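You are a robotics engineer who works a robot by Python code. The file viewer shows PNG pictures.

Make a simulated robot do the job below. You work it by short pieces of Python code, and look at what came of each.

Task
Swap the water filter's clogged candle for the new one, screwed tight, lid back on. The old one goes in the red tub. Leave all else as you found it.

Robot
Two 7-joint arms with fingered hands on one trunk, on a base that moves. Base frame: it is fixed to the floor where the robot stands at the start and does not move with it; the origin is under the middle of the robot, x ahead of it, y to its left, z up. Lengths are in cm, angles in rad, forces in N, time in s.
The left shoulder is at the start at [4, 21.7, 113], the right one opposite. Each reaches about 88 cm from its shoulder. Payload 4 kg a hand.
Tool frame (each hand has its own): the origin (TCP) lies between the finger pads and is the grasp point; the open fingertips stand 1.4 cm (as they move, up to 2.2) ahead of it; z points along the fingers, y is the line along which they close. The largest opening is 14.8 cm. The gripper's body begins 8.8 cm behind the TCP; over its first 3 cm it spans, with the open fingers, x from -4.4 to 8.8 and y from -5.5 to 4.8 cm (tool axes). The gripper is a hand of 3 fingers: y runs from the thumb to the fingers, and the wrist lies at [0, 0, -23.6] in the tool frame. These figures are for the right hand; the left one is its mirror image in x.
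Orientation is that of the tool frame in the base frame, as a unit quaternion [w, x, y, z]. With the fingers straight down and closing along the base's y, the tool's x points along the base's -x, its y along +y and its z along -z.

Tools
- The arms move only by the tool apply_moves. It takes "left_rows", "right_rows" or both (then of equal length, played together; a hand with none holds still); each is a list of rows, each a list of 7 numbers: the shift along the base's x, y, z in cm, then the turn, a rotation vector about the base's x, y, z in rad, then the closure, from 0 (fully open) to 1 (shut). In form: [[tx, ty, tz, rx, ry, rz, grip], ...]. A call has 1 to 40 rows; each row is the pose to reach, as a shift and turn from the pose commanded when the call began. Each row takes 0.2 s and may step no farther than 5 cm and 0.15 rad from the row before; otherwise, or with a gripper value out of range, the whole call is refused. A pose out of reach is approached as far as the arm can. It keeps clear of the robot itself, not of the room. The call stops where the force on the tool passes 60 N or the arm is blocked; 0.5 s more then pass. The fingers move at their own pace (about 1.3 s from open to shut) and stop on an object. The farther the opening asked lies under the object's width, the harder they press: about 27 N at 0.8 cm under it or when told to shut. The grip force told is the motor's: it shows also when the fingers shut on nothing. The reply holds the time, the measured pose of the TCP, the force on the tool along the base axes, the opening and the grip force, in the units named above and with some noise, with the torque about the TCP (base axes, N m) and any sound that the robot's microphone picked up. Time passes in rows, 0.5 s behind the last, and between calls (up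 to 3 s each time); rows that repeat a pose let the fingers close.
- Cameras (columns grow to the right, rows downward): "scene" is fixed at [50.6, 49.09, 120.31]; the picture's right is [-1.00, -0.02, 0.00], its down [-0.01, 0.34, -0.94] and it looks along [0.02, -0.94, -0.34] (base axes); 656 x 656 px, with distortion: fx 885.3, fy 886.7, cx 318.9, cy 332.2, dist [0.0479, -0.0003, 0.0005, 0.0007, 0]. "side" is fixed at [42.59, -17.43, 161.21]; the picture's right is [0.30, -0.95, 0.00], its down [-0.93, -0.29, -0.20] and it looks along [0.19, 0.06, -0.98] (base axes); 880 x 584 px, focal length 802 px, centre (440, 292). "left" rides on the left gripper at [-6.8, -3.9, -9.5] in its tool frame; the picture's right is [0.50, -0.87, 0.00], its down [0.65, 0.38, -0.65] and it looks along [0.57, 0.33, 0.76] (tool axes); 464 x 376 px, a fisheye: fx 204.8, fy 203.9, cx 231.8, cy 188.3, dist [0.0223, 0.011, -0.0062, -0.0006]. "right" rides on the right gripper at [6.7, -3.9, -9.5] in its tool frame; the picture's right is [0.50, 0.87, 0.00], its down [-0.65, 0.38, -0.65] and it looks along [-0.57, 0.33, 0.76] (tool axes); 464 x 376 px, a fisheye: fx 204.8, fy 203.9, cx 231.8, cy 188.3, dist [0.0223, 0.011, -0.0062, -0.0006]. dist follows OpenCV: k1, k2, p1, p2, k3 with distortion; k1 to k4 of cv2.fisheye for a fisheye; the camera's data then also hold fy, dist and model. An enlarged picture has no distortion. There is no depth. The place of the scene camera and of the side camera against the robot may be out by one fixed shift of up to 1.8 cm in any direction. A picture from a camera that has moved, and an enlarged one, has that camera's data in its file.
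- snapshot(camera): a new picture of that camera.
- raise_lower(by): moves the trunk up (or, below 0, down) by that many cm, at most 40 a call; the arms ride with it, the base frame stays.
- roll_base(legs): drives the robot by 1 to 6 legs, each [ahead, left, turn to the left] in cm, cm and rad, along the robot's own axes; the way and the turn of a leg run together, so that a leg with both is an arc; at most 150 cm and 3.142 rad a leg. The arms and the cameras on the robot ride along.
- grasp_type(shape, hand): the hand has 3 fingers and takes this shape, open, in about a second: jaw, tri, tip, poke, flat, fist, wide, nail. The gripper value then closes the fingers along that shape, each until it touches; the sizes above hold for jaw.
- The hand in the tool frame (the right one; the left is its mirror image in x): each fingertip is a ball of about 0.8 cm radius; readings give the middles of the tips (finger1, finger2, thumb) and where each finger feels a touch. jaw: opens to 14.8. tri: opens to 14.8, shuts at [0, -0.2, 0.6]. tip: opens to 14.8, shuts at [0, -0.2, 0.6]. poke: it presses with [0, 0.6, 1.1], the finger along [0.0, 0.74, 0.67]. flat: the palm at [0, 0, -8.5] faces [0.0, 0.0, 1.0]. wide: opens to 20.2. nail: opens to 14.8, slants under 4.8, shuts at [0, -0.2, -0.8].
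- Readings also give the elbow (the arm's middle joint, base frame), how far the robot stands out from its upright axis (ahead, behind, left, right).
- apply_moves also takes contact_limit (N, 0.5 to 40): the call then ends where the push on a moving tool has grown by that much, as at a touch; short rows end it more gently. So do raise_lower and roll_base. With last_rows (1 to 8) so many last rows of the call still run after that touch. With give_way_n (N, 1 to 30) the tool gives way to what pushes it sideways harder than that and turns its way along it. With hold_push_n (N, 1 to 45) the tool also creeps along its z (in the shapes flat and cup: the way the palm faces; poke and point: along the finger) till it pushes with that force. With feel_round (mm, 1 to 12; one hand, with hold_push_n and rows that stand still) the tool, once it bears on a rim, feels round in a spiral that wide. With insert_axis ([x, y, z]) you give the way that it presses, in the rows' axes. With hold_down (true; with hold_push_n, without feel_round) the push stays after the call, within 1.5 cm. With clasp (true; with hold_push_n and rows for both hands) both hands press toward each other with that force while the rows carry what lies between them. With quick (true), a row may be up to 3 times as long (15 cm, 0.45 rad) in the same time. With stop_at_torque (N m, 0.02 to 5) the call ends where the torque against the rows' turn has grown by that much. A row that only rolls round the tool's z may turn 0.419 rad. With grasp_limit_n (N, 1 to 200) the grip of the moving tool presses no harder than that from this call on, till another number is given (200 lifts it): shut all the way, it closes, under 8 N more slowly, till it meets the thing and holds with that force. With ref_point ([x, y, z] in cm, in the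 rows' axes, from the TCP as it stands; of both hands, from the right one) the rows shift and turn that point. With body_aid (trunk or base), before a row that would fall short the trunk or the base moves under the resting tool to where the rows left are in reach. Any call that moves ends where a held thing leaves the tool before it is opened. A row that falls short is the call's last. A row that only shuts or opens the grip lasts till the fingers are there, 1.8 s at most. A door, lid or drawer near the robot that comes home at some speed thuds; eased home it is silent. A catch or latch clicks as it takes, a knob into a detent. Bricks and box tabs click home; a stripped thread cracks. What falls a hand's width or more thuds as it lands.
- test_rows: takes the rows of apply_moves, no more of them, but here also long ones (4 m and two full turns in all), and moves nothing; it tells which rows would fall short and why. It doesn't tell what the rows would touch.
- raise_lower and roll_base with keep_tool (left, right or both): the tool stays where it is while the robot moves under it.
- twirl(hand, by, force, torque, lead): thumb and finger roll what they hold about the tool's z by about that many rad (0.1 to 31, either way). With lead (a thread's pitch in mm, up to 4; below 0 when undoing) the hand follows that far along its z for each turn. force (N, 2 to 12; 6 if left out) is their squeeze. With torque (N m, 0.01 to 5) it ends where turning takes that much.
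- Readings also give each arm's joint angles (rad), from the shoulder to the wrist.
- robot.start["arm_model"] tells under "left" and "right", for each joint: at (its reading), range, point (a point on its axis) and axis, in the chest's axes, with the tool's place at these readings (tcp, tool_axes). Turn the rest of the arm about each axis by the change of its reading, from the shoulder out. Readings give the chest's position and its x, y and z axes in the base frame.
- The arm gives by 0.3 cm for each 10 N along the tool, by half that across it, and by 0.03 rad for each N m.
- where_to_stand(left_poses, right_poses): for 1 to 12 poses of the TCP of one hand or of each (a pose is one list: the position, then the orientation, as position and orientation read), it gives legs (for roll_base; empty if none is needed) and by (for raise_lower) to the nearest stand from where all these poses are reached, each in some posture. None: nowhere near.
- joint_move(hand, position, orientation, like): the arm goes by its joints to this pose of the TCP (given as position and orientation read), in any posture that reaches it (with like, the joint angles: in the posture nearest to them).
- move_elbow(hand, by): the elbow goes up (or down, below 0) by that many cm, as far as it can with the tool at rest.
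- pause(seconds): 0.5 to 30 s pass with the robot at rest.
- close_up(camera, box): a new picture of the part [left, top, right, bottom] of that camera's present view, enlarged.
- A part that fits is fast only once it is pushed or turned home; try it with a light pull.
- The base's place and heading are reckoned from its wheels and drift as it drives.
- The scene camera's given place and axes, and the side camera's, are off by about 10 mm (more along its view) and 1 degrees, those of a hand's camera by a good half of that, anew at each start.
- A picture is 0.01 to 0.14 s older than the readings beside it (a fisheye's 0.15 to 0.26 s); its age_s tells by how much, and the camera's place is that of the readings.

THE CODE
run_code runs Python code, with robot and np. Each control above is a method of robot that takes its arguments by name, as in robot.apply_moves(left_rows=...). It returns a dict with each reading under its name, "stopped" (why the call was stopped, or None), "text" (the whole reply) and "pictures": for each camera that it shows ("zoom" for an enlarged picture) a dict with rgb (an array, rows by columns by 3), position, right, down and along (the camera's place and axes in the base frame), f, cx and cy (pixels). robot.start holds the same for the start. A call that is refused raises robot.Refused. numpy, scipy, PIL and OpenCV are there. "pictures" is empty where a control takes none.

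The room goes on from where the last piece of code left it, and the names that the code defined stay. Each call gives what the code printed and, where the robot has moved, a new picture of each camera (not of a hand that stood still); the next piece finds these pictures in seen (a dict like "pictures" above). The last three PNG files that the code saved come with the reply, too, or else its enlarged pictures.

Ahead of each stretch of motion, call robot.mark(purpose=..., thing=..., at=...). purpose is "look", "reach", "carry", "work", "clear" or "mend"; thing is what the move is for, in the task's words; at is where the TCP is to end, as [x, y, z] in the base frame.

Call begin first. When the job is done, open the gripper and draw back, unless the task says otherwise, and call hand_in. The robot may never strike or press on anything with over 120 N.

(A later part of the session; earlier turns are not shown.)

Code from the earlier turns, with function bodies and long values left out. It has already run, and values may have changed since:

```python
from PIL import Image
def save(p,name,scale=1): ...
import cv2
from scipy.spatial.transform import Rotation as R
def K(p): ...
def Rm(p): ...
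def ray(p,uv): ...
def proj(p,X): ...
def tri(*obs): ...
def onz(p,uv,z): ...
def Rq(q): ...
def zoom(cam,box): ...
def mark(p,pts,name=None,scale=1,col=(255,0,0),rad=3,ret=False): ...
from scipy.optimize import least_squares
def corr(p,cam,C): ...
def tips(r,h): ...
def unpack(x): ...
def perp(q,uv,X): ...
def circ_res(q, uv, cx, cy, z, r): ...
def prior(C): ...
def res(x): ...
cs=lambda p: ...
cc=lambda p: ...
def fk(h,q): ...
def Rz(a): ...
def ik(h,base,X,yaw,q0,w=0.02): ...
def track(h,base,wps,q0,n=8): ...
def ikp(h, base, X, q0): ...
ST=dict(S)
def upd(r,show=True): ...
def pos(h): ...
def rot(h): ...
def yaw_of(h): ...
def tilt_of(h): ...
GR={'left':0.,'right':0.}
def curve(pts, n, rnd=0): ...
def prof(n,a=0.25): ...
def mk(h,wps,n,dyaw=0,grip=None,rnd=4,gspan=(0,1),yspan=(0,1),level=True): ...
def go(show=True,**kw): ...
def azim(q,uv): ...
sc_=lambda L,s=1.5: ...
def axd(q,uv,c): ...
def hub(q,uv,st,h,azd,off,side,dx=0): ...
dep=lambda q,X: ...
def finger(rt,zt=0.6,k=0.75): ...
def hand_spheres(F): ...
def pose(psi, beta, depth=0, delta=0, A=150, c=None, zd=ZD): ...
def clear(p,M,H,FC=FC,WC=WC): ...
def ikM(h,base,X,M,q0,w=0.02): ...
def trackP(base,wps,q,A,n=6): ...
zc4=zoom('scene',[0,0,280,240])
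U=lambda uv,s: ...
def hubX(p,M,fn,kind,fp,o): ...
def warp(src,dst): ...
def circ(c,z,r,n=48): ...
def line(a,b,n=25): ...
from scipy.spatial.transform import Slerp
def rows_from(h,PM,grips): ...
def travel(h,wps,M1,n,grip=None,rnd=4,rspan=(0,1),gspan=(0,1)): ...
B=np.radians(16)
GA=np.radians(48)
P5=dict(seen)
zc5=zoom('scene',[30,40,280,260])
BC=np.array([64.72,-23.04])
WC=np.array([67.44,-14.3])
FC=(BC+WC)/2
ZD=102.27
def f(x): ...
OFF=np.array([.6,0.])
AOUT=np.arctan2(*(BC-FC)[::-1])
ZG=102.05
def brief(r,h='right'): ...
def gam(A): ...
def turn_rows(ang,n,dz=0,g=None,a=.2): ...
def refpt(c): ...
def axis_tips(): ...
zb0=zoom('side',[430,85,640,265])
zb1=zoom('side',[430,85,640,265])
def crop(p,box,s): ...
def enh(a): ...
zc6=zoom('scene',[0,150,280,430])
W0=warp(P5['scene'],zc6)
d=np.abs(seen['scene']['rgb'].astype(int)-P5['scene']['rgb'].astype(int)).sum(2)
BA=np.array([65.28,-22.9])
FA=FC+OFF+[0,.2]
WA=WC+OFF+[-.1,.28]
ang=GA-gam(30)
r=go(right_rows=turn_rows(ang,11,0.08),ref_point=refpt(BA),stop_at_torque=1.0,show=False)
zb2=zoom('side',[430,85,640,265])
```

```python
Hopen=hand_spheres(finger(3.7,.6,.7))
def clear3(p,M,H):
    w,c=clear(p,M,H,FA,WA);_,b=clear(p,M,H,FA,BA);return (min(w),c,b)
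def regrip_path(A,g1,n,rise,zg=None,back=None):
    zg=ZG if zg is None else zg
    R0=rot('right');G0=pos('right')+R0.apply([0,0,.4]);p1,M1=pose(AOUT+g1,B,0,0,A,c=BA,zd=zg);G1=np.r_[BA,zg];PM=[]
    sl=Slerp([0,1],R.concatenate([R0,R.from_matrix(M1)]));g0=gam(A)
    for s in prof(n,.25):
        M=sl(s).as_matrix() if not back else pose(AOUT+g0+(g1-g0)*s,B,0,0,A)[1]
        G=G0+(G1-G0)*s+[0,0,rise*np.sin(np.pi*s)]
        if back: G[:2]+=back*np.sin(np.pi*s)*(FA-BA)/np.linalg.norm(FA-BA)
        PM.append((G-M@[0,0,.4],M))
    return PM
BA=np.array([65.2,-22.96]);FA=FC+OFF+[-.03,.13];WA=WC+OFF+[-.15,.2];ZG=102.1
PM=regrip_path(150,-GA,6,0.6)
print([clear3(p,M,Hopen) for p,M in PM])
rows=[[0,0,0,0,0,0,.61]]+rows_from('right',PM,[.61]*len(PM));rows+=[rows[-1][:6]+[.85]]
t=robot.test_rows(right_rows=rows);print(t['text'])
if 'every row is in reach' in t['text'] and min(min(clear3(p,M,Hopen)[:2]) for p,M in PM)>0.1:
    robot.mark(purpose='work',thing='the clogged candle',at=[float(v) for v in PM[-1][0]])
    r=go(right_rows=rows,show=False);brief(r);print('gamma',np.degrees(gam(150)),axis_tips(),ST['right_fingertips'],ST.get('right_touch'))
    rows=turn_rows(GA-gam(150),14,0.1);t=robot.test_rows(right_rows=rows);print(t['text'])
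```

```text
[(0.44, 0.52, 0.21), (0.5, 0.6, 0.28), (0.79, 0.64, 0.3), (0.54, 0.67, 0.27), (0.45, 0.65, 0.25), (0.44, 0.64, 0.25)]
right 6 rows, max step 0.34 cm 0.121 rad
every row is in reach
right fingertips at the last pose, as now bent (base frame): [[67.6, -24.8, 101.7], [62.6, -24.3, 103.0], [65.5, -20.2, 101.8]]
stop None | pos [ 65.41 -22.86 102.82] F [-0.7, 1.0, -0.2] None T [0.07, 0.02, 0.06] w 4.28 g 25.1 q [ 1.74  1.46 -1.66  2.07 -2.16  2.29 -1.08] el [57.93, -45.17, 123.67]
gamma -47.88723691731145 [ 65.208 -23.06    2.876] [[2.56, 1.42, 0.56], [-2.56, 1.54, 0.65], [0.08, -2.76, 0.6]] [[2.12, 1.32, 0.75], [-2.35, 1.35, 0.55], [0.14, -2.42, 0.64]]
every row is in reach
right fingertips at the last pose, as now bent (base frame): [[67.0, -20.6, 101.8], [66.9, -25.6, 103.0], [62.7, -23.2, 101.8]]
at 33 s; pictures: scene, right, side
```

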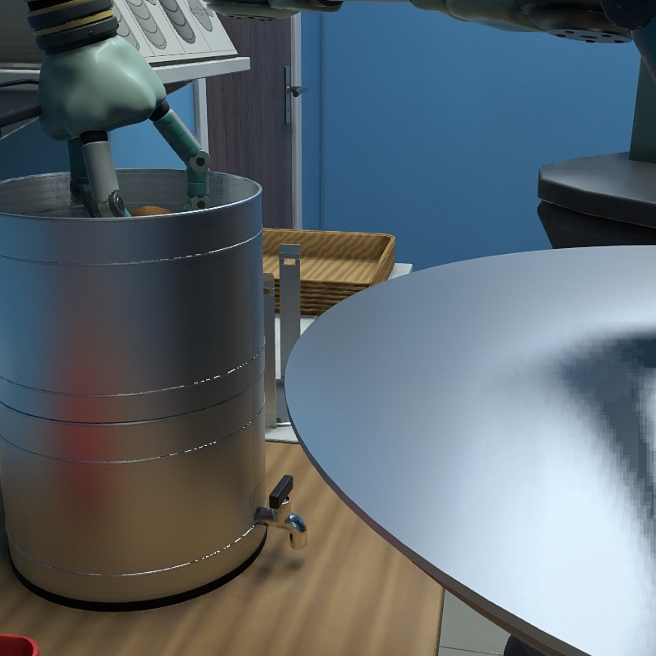

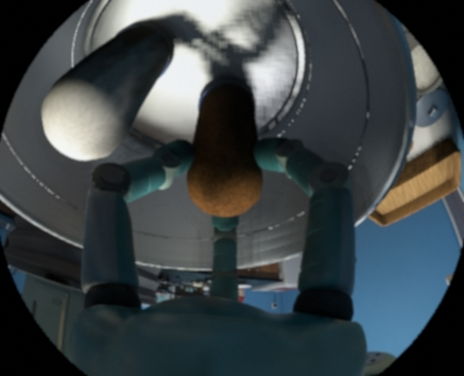

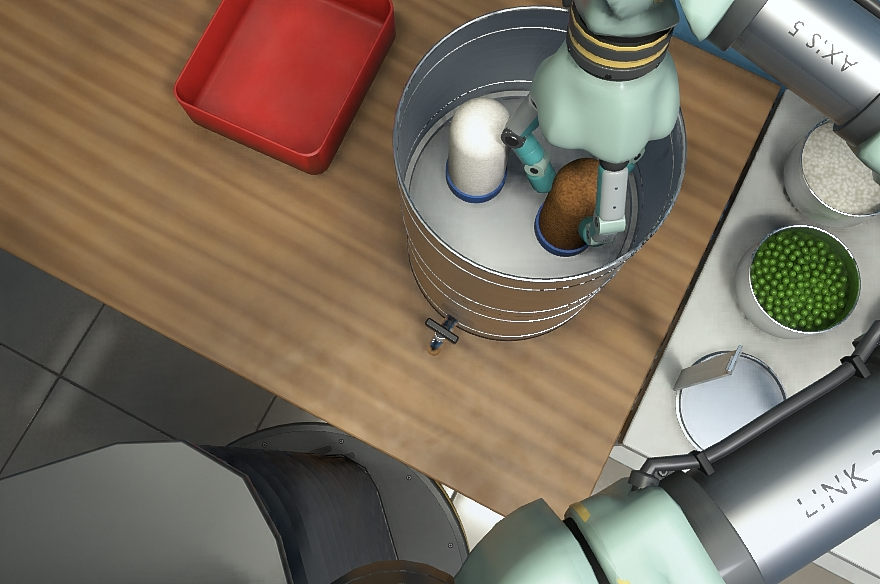

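```python
BA=np.array([65.21,-23.02])
r=go(right_rows=turn_rows(GA-gam(150),14,0.1),ref_point=refpt(BA),stop_at_torque=0.8,show=False);brief(r);print('gamma',np.degrees(gam(150)),axis_tips(),ST['right_fingertips'])
zr3=zoom('right',[150,40,300,230]);save((255*(zr3['rgb']/255.)**0.6).astype(np.uint8),'z1.png',2)
```

```text
stop None | pos [ 64.97 -22.89 102.92] F [1.4, -0.6, -0.4] None T [0.06, 0.05, -0.07] w 4.28 g 24.9 q [ 1.93  1.46 -1.84  2.42 -2.48  2.3  -2.46] el [57.59, -45.13, 124.56]
gamma 48.01980463953591 [ 65.3   -23.065   2.981] [[2.69, 1.54, 0.65], [-2.66, 1.61, 0.58], [0.08, -2.76, 0.6]]
at 36 s; pictures: scene, right, side, z1.png
```

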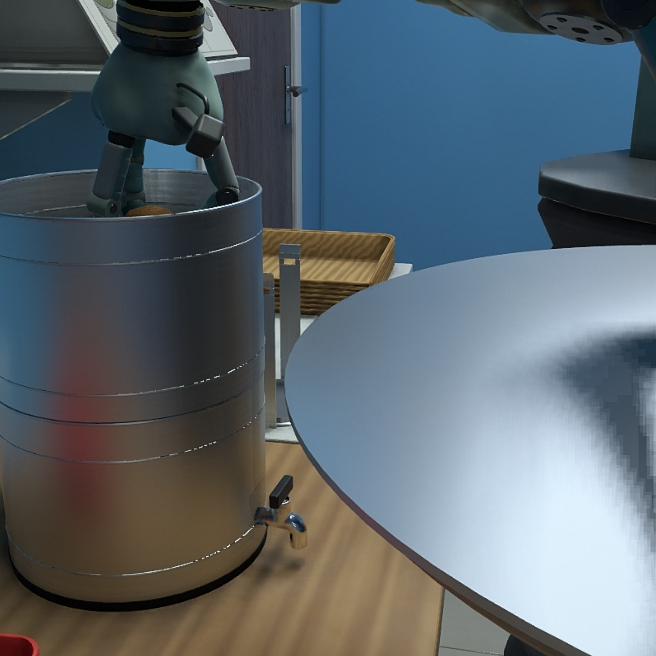

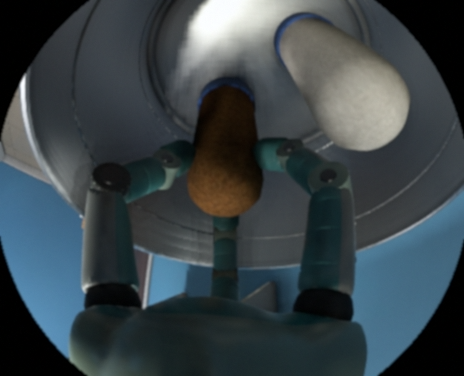

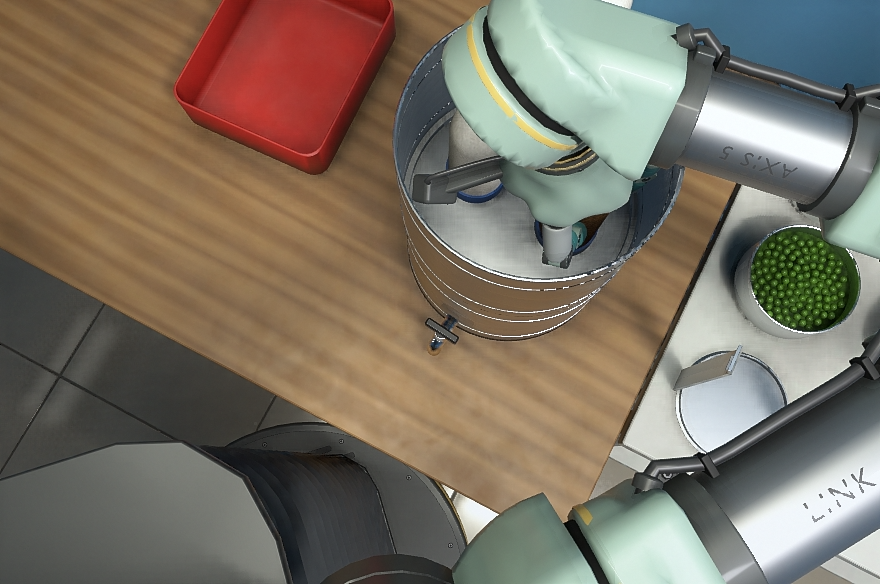

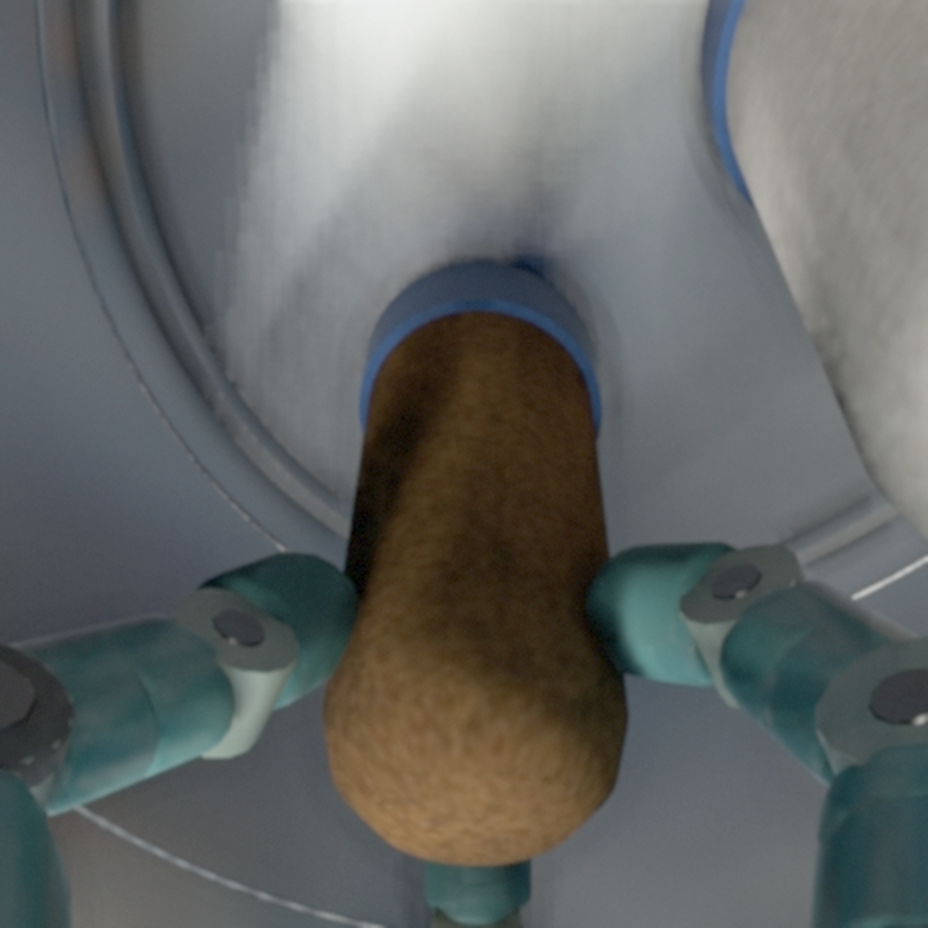

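```python
BA=np.array([65.24,-23.03]);FA=FC+OFF+[-.03,.1];ZD=102.4
def restroke(A,g0,g1,zg,dz,tq,run=True):
    PM=regrip_path(A,g0,14,0.9,zg=zg,back=.12)
    cl=[clear3(p,M,Hopen) for p,M in PM];print('clear',np.min(cl,0))
    rows=[[0,0,0,0,0,0,.61]]+rows_from('right',PM,[.61]*len(PM));rows+=[rows[-1][:6]+[.85]]
    t=robot.test_rows(right_rows=rows)
    if 'every row is in reach' not in t['text'] or not run: print(t['text']);return
    r=go(right_rows=rows,show=False);brief(r);print('gamma',np.degrees(gam(A)),axis_tips(),ST['right_fingertips'])
    if r['stopped']: return r
    r=go(right_rows=turn_rows(g1-gam(A),14,dz),ref_point=refpt(BA),stop_at_torque=tq,show=False);brief(r);print('gamma',np.degrees(gam(A)),axis_tips(),ST['right_fingertips'])
    return r
robot.mark(purpose='work',thing='the clogged candle',at=[65.0,-22.9,102.9])
r=restroke(150,-GA,GA,102.2,0.3,0.8)
zr4=zoom('right',[150,40,300,230]);save((255*(zr4['rgb']/255.)**0.6).astype(np.uint8),'z1.png',2)
```

```text
clear [0.19 0.67 0.19]
right 14 rows, max step 0.24 cm 0.146 rad
stop None | pos [ 65.3  -22.92 102.58] F [-1.3, 1.3, 0.3] None T [0.11, -0.1, 0.05] w 4.44 g 25.8 q [ 1.77  1.46 -1.7   2.07 -2.15  2.28 -1.07] el [58.02, -45.22, 123.83]
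gamma -48.127173082819404 [ 65.154 -22.973   2.931] [[2.47, 1.6, 0.56], [-2.59, 1.52, 0.62], [-0.02, -2.97, 0.61]]
stop None | pos [ 65.14 -23.14 102.46] F [-0.3, 0.6, -3.3] None T [0.21, 0.09, -0.05] w 4.45 g 25.2 q [ 1.97  1.46 -1.89  2.41 -2.48  2.29 -2.46] el [57.6, -45.36, 124.63]
gamma 48.011501962611334 [ 65.219 -23.249   2.938] [[2.59, 1.49, 0.59], [-2.59, 1.52, 0.62], [-0.02, -2.97, 0.61]]
at 45 s; pictures: scene, side, z1.png
```

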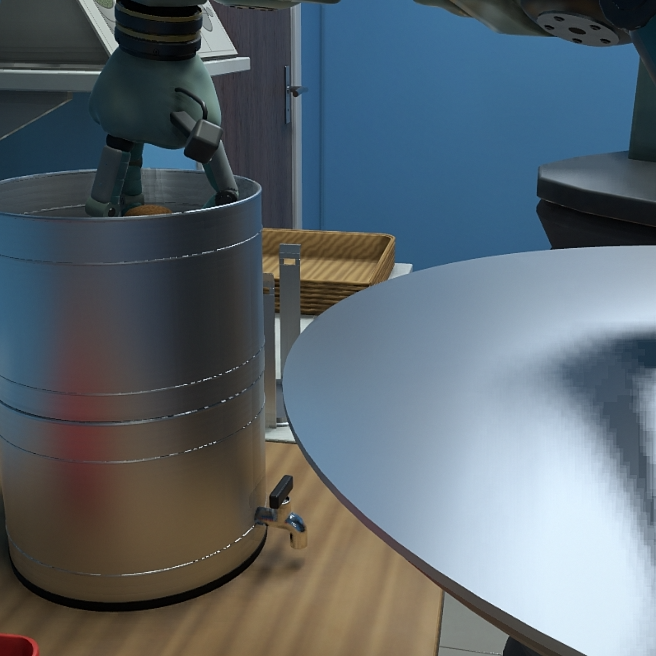

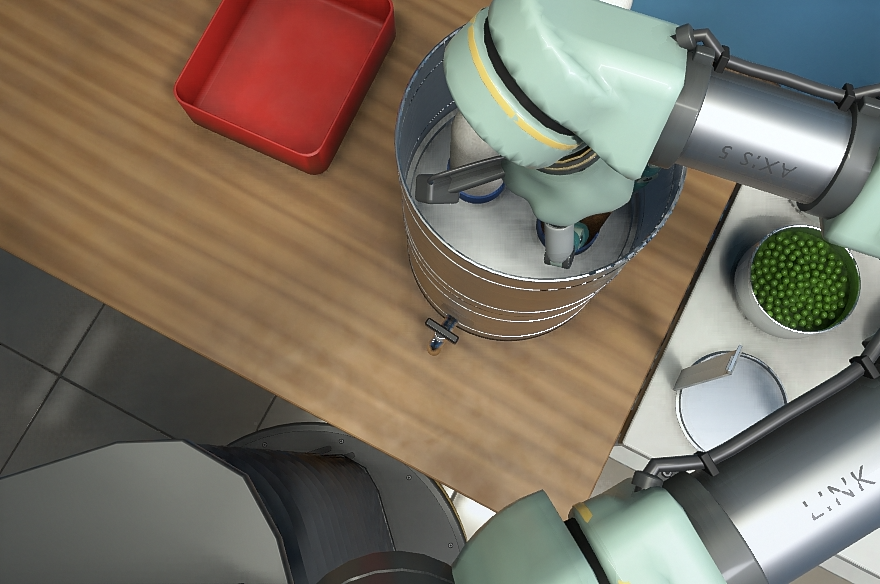

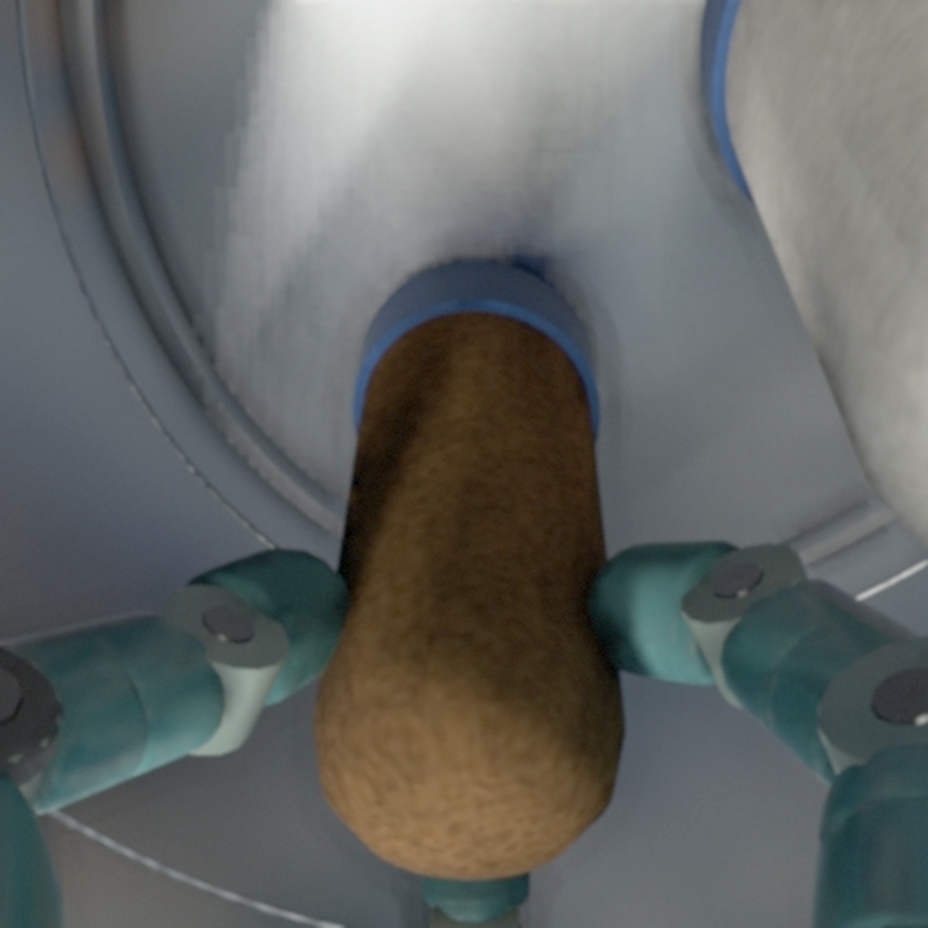

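```python
pre=dict(ST);sc_pre=zoom('scene',[100,150,280,260])
g=GR['right']
r=go(right_rows=[[0,0,.2,0,0,0,g],[0,0,.45,0,0,0,g],[0,0,.45,0,0,0,g],[0,0,.45,0,0,0,g]],contact_limit=4,show=False);brief(r)
sc_post=zoom('scene',[100,150,280,260])
save(np.vstack([sc_pre['rgb'][:420],sc_post['rgb'][:420]]),'z2.png',1.4)
zr5=zoom('right',[150,40,300,230]);save((255*(zr5['rgb']/255.)**0.6).astype(np.uint8),'z1.png',2)
```

```text
stop stopped in row 3 (right hand): the force on the tool changed by as much as was asked; the commanded pose now lies on the row's line, as far along as the tool got | pos [ 65.27 -23.2  102.46] F [0.2, -0.4, -1.1] None T [0.21, 0.08, -0.01] w 4.45 g 25.3 q [ 1.97  1.46 -1.89  2.41 -2.47  2.29 -2.46] el [57.55, -45.4, 124.47]
at 46 s; pictures: scene, side, z2.png, z1.png
```

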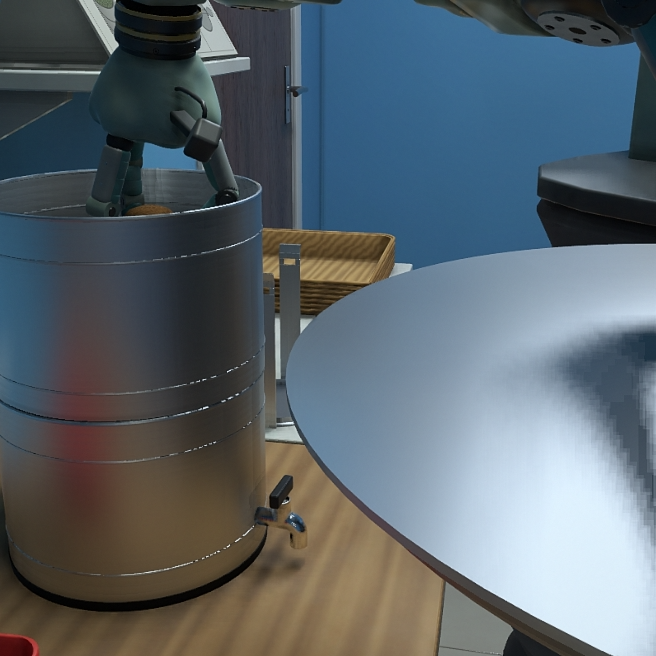

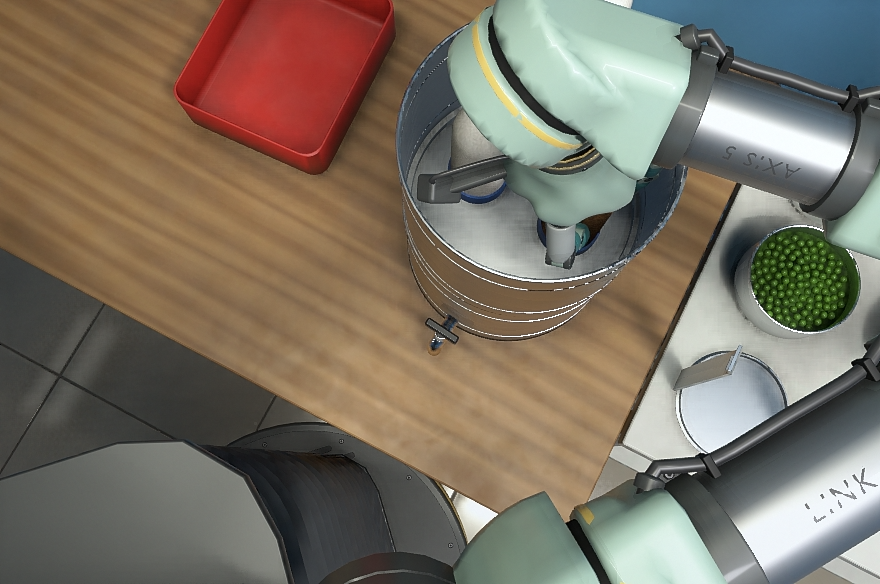

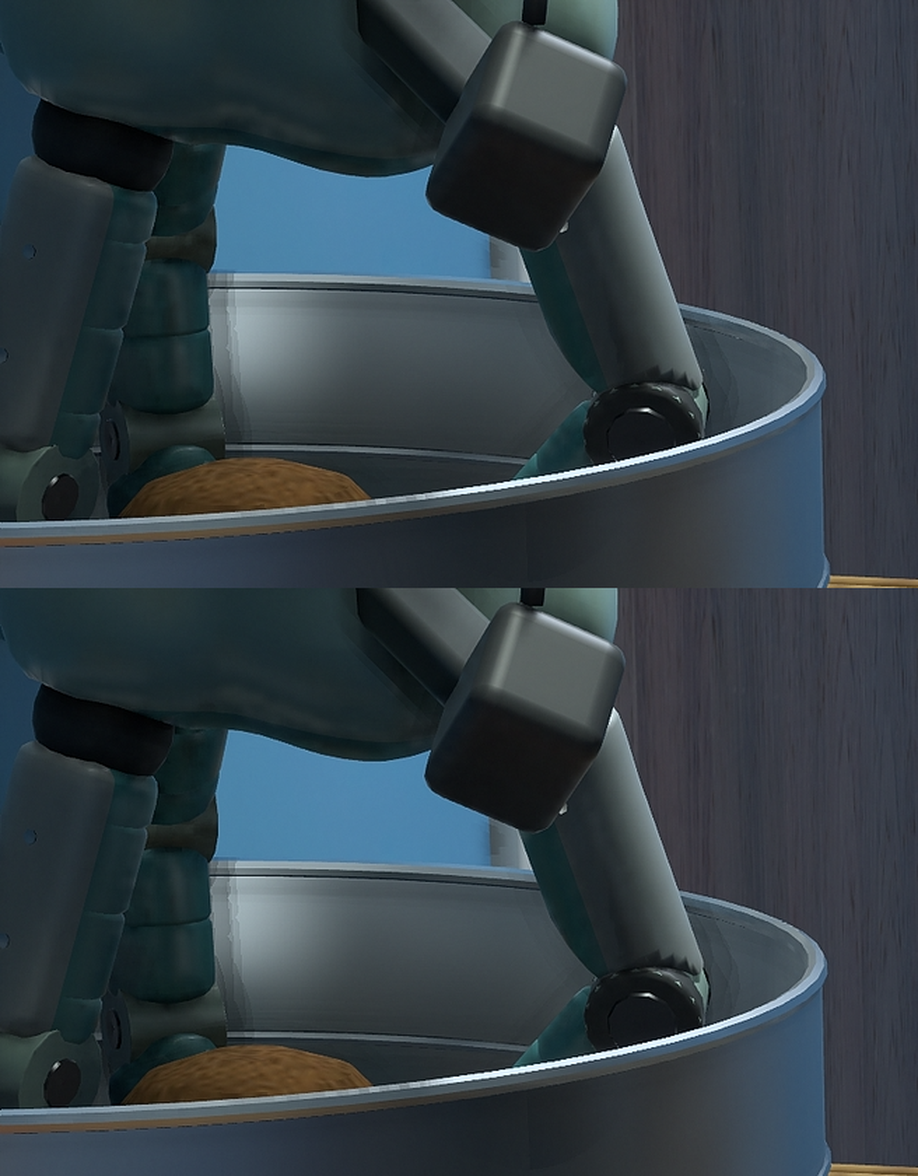

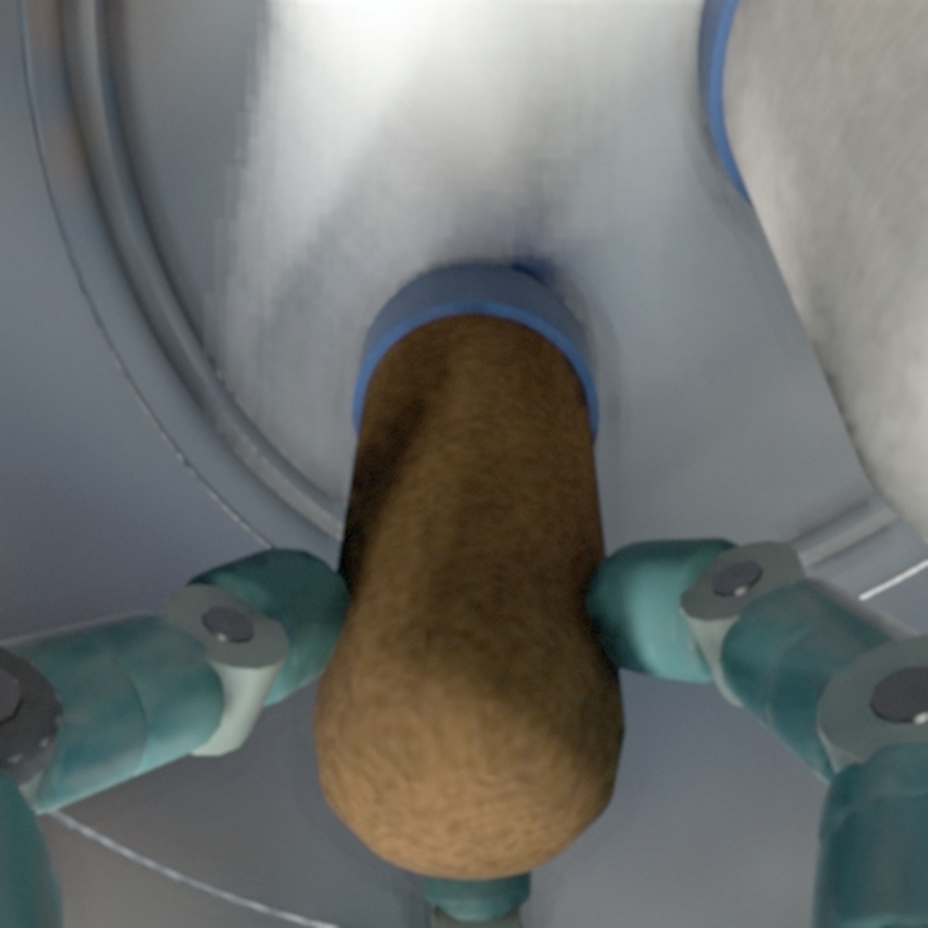

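```python
BA=np.array([65.27,-23.2]);FA=FC+OFF+[0,-.1];WA=WC+OFF+[-.15,0];ZD=102.45
r=restroke(150,-GA,GA,102.2,0.2,0.8)
def pull():
    g=GR['right']
    r=go(right_rows=[[0,0,.2,0,0,0,g],[0,0,.4,0,0,0,g],[0,0,.6,0,0,0,g],[0,0,.6,0,0,0,g],[0,0,.6,0,0,0,g]],contact_limit=4,show=False);brief(r);return r
pre=dict(ST);zr_pre=zoom('right',[150,40,300,230])
r=pull()
zr5=zoom('right',[150,40,300,230]);save((255*(np.hstack([zr_pre['rgb'],zr5['rgb']])/255.)**0.6).astype(np.uint8),'z1.png',1.5)
```

```text
clear [0.2  0.61 0.18]
right 14 rows, max step 0.22 cm 0.146 rad
stop None | pos [ 65.27 -23.11 102.66] F [0.9, 1.2, 0.3] None T [0.01, -0.02, -0.05] w 4.52 g 25.2 q [ 1.72  1.46 -1.64  2.05 -2.17  2.32 -1.1 ] el [57.95, -45.01, 123.84]
gamma -48.013329285510174 [ 65.213 -23.358   2.957] [[2.72, 1.6, 0.47], [-2.62, 1.52, 0.49], [0.02, -2.8, 0.49]]
stop None | pos [ 65.13 -23.11 102.84] F [-2.4, 1.2, -1.4] None T [0.07, 0.0, -0.06] w 4.52 g 24.9 q [ 1.99  1.46 -1.89  2.41 -2.48  2.33 -2.49] el [57.74, -45.22, 124.71]
gamma 48.1232237256816 [ 65.235 -23.123   2.933] [[2.72, 1.45, 0.54], [-2.47, 1.49, 0.55], [0.03, -2.92, 0.49]]
stop stopped in row 3 (right hand): the force on the tool changed by as much as was asked; the commanded pose now lies on the row's line, as far along as the tool got | pos [ 65.16 -23.1  102.83] F [-0.4, 0.2, -0.2] None T [0.08, 0.04, 0.02] w 4.53 g 24.5 q [ 1.98  1.46 -1.89  2.41 -2.48  2.33 -2.49] el [57.74, -45.22, 124.71]
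at 56 s; pictures: scene, right, side, z1.png
```

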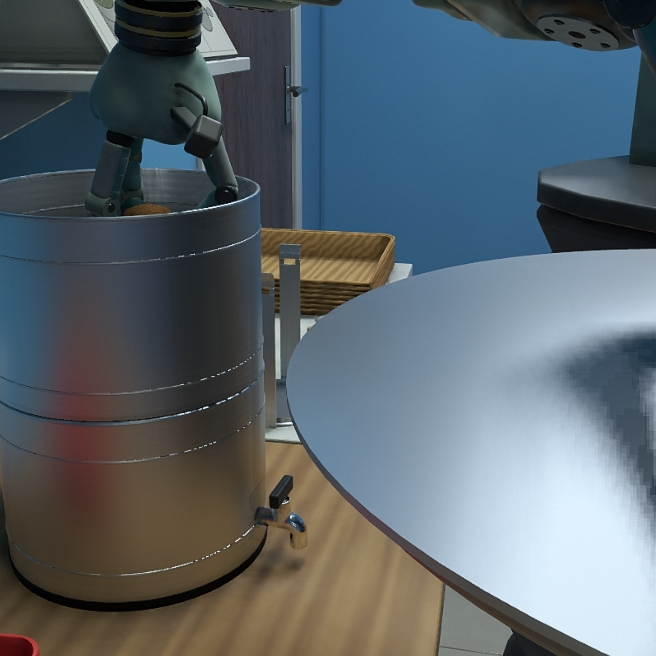

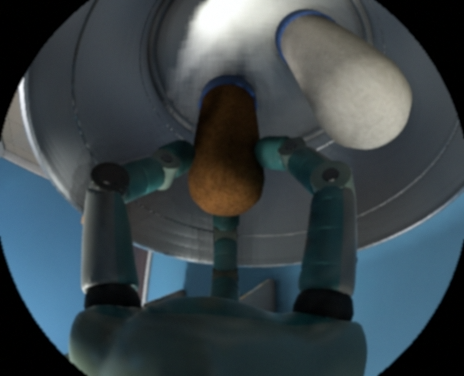

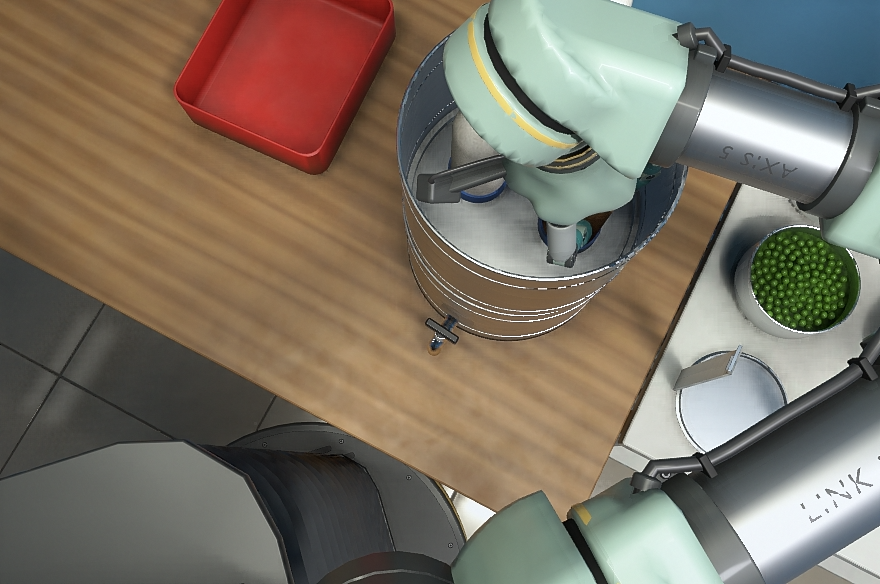

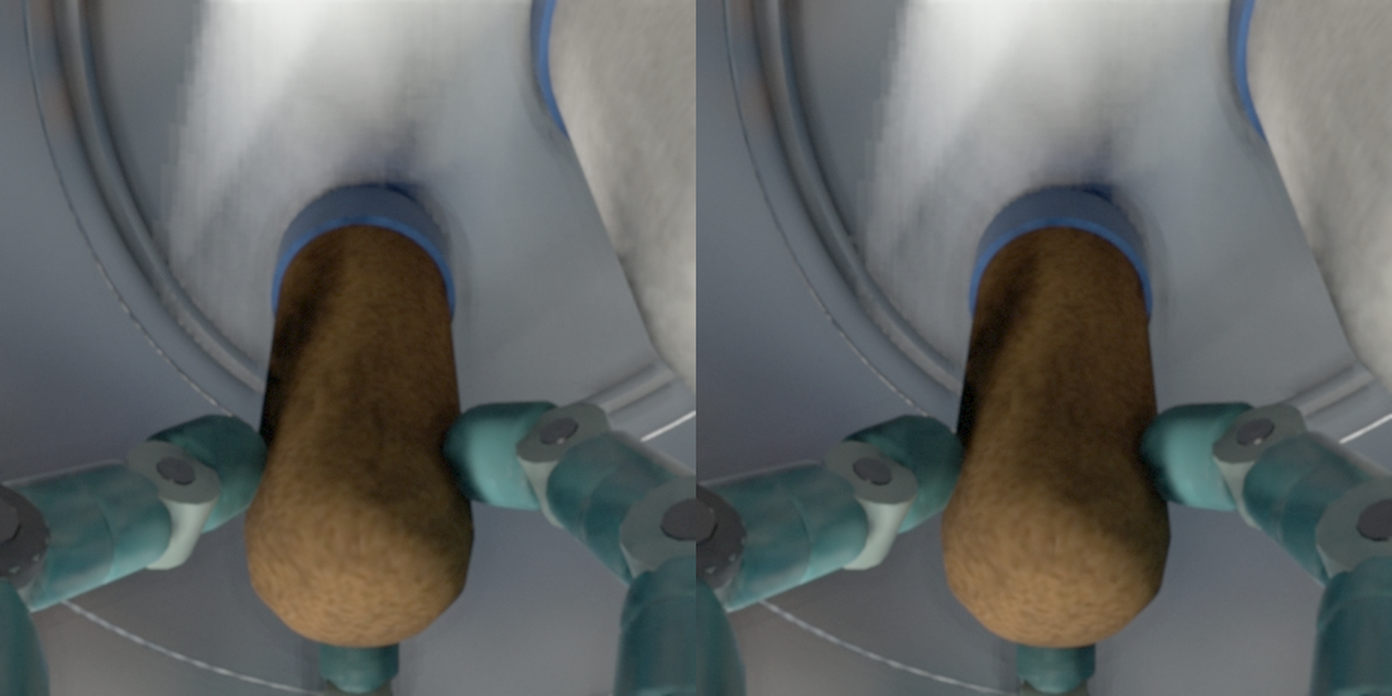

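```python
def dome_top(z):
    a=z['rgb'].astype(int);m=(a[...,0]-a[...,2]>25)&(a[...,0]>45)&(a[...,0]>a[...,1]+10)
    q=cc(z);c=proj(q,[[64.7,-23.05,104.7]])[0];h,w=m.shape;k=z['f']/72.
    out=[]
    for u in range(int(c[0]-.7*k),int(c[0]+.7*k),2):
        v0=int(c[1]-1.2*k);col=np.nonzero(m[v0:int(c[1]+.8*k),u])[0]
        if len(col)>3:
            o,d=ray(q,(u,v0+col[0]));t=(np.array([64.7,-23.05])-o[:2])@d[:2]/(d[:2]@d[:2]);out.append((o+t*d)[2])
    return np.round(np.percentile(out,80),2)
zz=zoom('scene',[100,150,280,260])
print([dome_top(z) for z in (zc4,zc5,sc_pre,sc_post,zz)])
```

```text
[np.float64(104.64), np.float64(104.63), np.float64(104.79), np.float64(104.8), np.float64(104.86)]
at 56 s; pictures: 094_zoom.png
```

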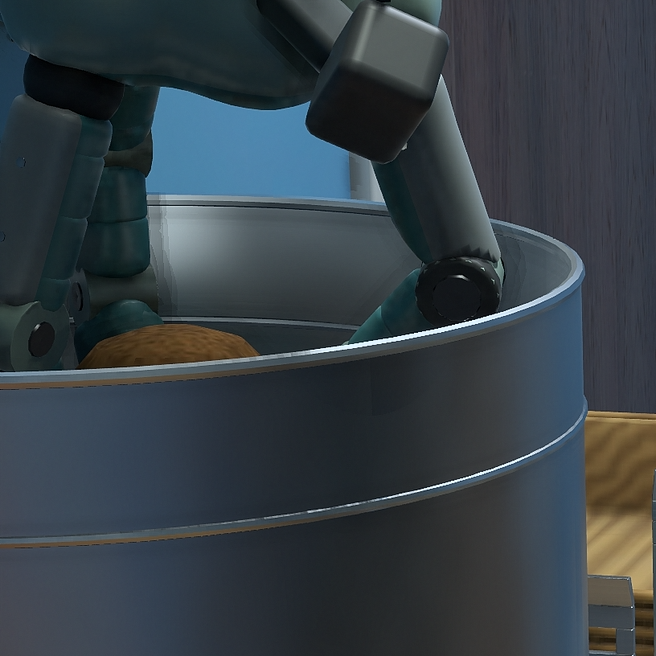

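```python
BA=np.array([65.25,-23.17]);nst=4
for i in range(3):
    ZD+=.06
    r=restroke(150,-GA,GA,102.25+.05*i,0.1,0.8);nst+=1
    if r is None or r['stopped']: break
    pre=dict(ST);zr_pre=zoom('right',[150,40,300,230])
    r=pull();print('stroke',nst,'top',dome_top(zoom('scene',[100,150,280,260])))
    if r['stopped'] is None: break
zr5=zoom('right',[150,40,300,230]);save((255*(np.hstack([zr_pre['rgb'],zr5['rgb']])/255.)**0.6).astype(np.uint8),'z1.png',1.5)
```

```text
clear [0.24 0.59 0.22]
right 14 rows, max step 0.23 cm 0.146 rad
stop None | pos [ 65.27 -23.06 102.67] F [0.7, 2.0, -0.3] None T [0.08, -0.12, 0.05] w 4.32 g 24.7 q [ 1.72  1.46 -1.63  2.06 -2.17  2.33 -1.1 ] el [58.02, -45.41, 123.61]
gamma -48.04487145942574 [ 65.406 -23.233   2.876] [[2.76, 1.59, 0.49], [-2.38, 1.32, 0.67], [-0.09, -2.79, 0.56]]
stop None | pos [ 65.25 -23.27 102.8 ] F [0.2, -2.6, -0.3] None T [0.1, 0.06, -0.07] w 4.27 g 25.1 q [ 1.89  1.46 -1.78  2.41 -2.51  2.35 -2.5 ] el [58.01, -45.47, 124.02]
gamma 47.91557206618874 [ 65.416 -23.124   2.881] [[2.76, 1.59, 0.49], [-2.38, 1.32, 0.67], [-0.09, -2.79, 0.56]]
stop stopped in row 3 (right hand): the force on the tool changed by as much as was asked; the commanded pose now lies on the row's line, as far along as the tool got | pos [ 65.27 -23.31 102.82] F [1.4, -2.0, 0.7] None T [0.12, 0.04, -0.06] w 4.27 g 25.1 q [ 1.89  1.47 -1.78  2.41 -2.5   2.35 -2.5 ] el [57.55, -45.7, 124.17]
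stroke 5 top 104.89
clear [0.15 0.59 0.11]
right 14 rows, max step 0.22 cm 0.145 rad
stop None | pos [ 65.28 -22.95 102.61] F [-0.1, -0.4, -0.8] None T [0.05, -0.18, 0.02] w 4.27 g 25.4 q [ 1.63  1.46 -1.53  2.06 -2.19  2.35 -1.12] el [58.3, -45.17, 123.21]
gamma -47.49248493232533 [ 65.402 -23.168   2.867] [[2.76, 1.59, 0.49], [-2.38, 1.41, 0.64], [0.02, -2.75, 0.55]]
stop None | pos [ 65.05 -23.3  102.7 ] F [1.0, -1.7, 0.4] None T [0.18, 0.05, -0.04] w 4.3 g 25.1 q [ 1.8   1.47 -1.69  2.42 -2.52  2.37 -2.5 ] el [57.84, -45.52, 123.95]
gamma 47.12134424842729 [ 65.29  -23.22    2.897] [[2.76, 1.59, 0.49], [-2.44, 1.52, 0.57], [0.02, -2.75, 0.55]]
stop stopped in row 4 (right hand): the force on the tool changed by as much as was asked; the commanded pose now lies on the row's line, as far along as the tool got | pos [ 65.02 -23.34 102.73] F [-0.4, -0.3, -6.5] None T [0.24, 0.01, 0.02] w 4.31 g 24.7 q [ 1.8   1.47 -1.69  2.41 -2.51  2.36 -2.5 ] el [57.22, -45.56, 123.51]
stroke 6 top 104.93
clear [ 0.1   0.58 -0.05]
right 14 rows, max step 0.22 cm 0.145 rad
stop None | pos [ 65.25 -22.98 102.97] F [-0.2, -0.7, -0.7] None T [0.06, -0.04, 0.01] w 4.36 g 25.2 q [ 1.54  1.46 -1.43  2.05 -2.22  2.39 -1.14] el [58.19, -44.97, 123.06]
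gamma -47.90051368673439 [ 65.137 -23.133   2.927] [[2.64, 1.51, 0.58], [-2.59, 1.46, 0.66], [-0.02, -2.86, 0.49]]
stop None | pos [ 65.13 -23.19 102.9 ] F [-1.5, 0.3, 0.2] None T [0.06, 0.0, -0.04] w 4.35 g 24.9 q [ 1.75  1.46 -1.63  2.41 -2.53  2.4  -2.53] el [58.03, -45.38, 123.49]
gamma 47.646390202835995 [ 65.271 -23.251   2.909] [[2.64, 1.51, 0.58], [-2.52, 1.5, 0.63], [-0.02, -2.86, 0.49]]
stop stopped in row 3 (right hand): the force on the tool changed by as much as was asked; the commanded pose now lies on the row's line, as far along as the tool got | pos [ 65.18 -23.22 102.9 ] F [-1.0, 0.3, 0.4] None T [0.06, 0.0, 0.01] w 4.35 g 25.2 q [ 1.74  1.46 -1.62  2.41 -2.53  2.4  -2.53] el [57.82, -45.33, 123.67]
stroke 7 top 104.99
at 86 s; pictures: scene, side, z1.png
```

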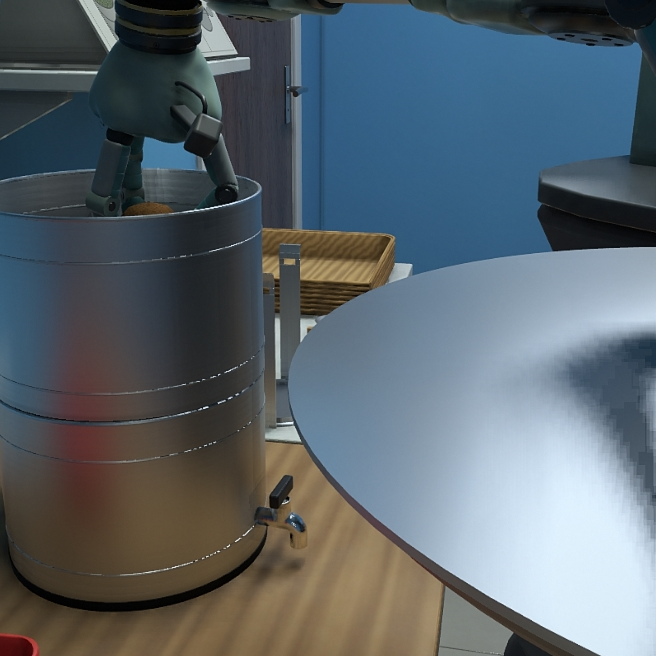

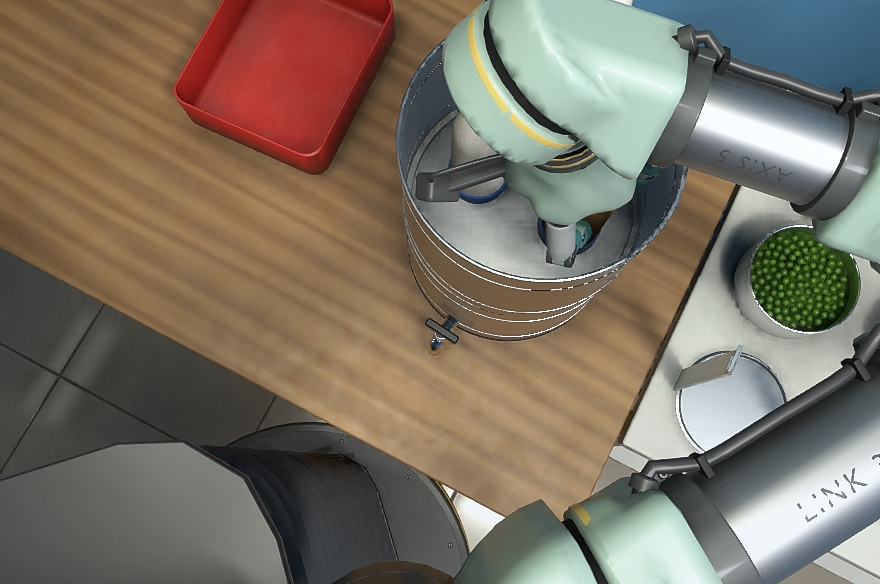

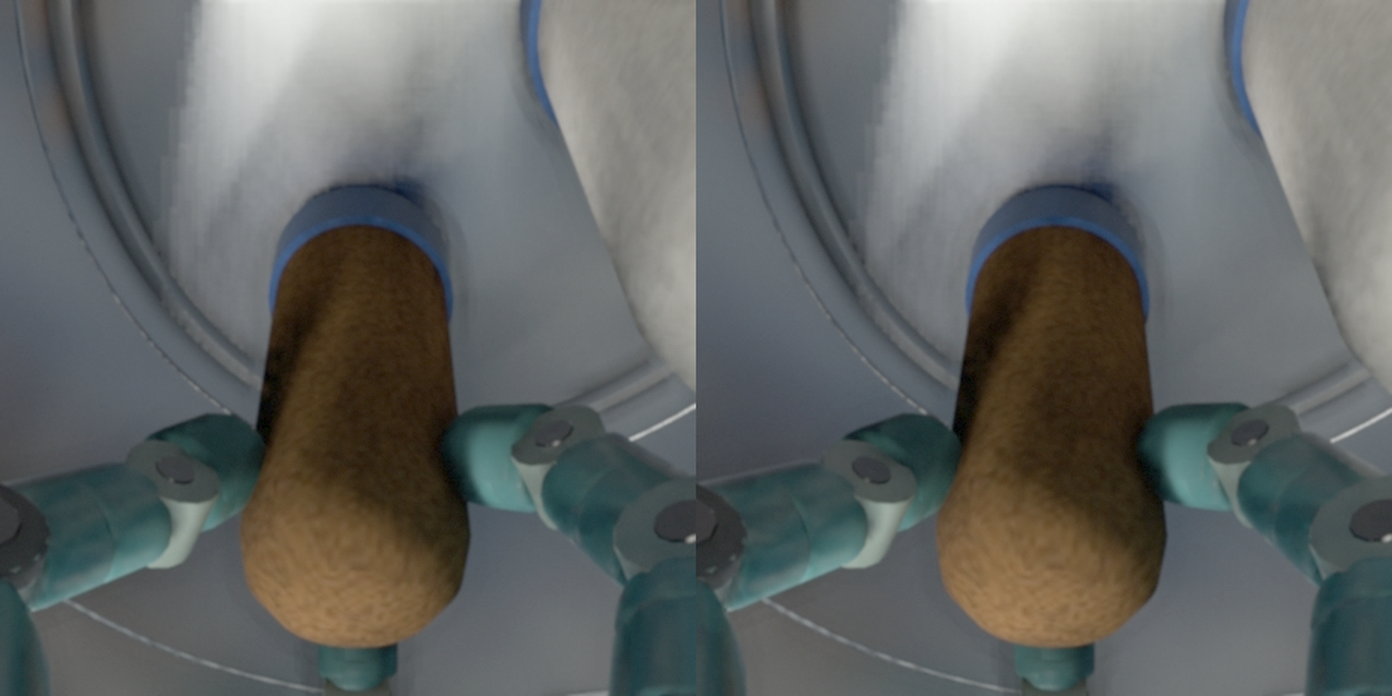

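```python
BA=np.array([65.28,-23.2]);FA=FC+OFF+[0,-.15]
for i in range(3):
    ZD+=.05
    r=restroke(150,-GA,GA,102.35+.05*i,0.1,0.8);nst+=1
    if r is None or r['stopped']: break
    pre=dict(ST);zr_pre=zoom('right',[150,40,300,230])
    r=pull();print('stroke',nst,'top',dome_top(zoom('scene',[100,150,280,260])))
    if r['stopped'] is None: break
zr5=zoom('right',[150,40,300,230]);save((255*(np.hstack([zr_pre['rgb'],zr5['rgb']])/255.)**0.6).astype(np.uint8),'z1.png',1.5)
```

```text
clear [0.22 0.57 0.14]
right 14 rows, max step 0.22 cm 0.145 rad
stop None | pos [ 65.23 -23.35 102.75] F [-0.9, -0.1, -0.5] None T [0.09, -0.1, 0.01] w 4.4 g 25.2 q [ 1.48  1.46 -1.36  2.06 -2.23  2.39 -1.15] el [58.12, -45.23, 122.7]
gamma -47.80173197441039 [ 65.167 -23.372   2.939] [[2.57, 1.56, 0.6], [-2.52, 1.5, 0.63], [0.0, -3.01, 0.52]]
stop None | pos [ 65.64 -23.31 102.72] F [-1.7, -3.6, -0.1] None T [0.11, 0.09, -0.04] w 4.44 g 24.8 q [ 1.69  1.46 -1.57  2.4  -2.54  2.39 -2.55] el [57.8, -45.24, 123.53]
gamma 48.26584452687222 [ 65.606 -23.353   2.905] [[2.55, 1.5, 0.64], [-2.41, 1.53, 0.61], [-0.04, -3.04, 0.55]]
stop stopped in row 3 (right hand): the force on the tool changed by as much as was asked; the commanded pose now lies on the row's line, as far along as the tool got | pos [ 65.68 -23.28 102.74] F [1.7, -1.9, -0.4] None T [0.15, 0.09, -0.02] w 4.44 g 25.2 q [ 1.69  1.46 -1.57  2.39 -2.53  2.38 -2.56] el [58.08, -45.81, 123.6]
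stroke 8 top 105.02
clear [ 0.26  0.57 -0.19]
right 14 rows, max step 0.22 cm 0.146 rad
stop None | pos [ 65.21 -22.97 102.8 ] F [-0.4, 0.9, 0.3] None T [0.03, -0.12, 0.03] w 4.25 g 24.8 q [ 1.41  1.45 -1.29  2.05 -2.24  2.42 -1.15] el [58.33, -44.85, 122.31]
gamma -48.13702705866086 [ 65.5   -23.102   2.907] [[2.84, 1.72, 0.58], [-2.28, 1.32, 0.5], [-0.05, -2.86, 0.57]]
stop None | pos [ 65.19 -23.33 102.86] F [0.4, -1.7, -0.4] None T [0.18, -0.02, -0.04] w 4.34 g 25.8 q [ 1.65  1.47 -1.53  2.42 -2.55  2.42 -2.55] el [58.05, -45.22, 123.43]
gamma 47.92298103776639 [ 65.33  -22.961   2.957] [[2.93, 1.81, 0.62], [-2.28, 1.32, 0.5], [-0.05, -2.86, 0.57]]
stop stopped in row 4 (right hand): the force on the tool changed by as much as was asked; the commanded pose now lies on the row's line, as far along as the tool got | pos [ 65.14 -23.37 102.89] F [-0.8, -1.6, -5.9] None T [0.24, -0.04, -0.02] w 4.33 g 25.0 q [ 1.65  1.47 -1.52  2.42 -2.55  2.41 -2.55] el [57.78, -45.65, 123.31]
stroke 9 top 105.07
clear [ 0.14  0.57 -0.01]
right 14 rows, max step 0.21 cm 0.145 rad
stop None | pos [ 65.49 -23.06 103.07] F [-0.5, 1.5, -0.1] None T [0.06, -0.05, -0.08] w 4.26 g 25.0 q [ 1.38  1.45 -1.25  2.05 -2.26  2.43 -1.17] el [58.06, -45.13, 122.1]
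gamma -47.66804835397892 [ 65.34  -23.157   2.894] [[2.53, 1.5, 0.6], [-2.56, 1.51, 0.57], [-0.04, -2.89, 0.58]]
stop None | pos [ 65.04 -23.   103.05] F [3.6, 0.4, -0.2] None T [0.09, 0.01, -0.08] w 4.27 g 25.3 q [ 1.63  1.46 -1.5   2.42 -2.55  2.43 -2.55] el [57.82, -45.38, 123.54]
gamma 47.785108172204644 [ 65.15  -23.135   2.893] [[2.53, 1.5, 0.6], [-2.56, 1.51, 0.57], [-0.04, -2.89, 0.58]]
stop stopped in row 2 (right hand): the force on the tool changed by as much as was asked; the commanded pose now lies on the row's line, as far along as the tool got | pos [ 65.01 -23.05 103.06] F [2.8, 1.2, -1.1] None T [0.1, 0.03, 0.0] w 4.27 g 25.0 q [ 1.63  1.46 -1.49  2.42 -2.55  2.43 -2.55] el [57.89, -45.02, 123.34]
stroke 10 top 105.11
at 116 s; pictures: scene, side, z1.png
```

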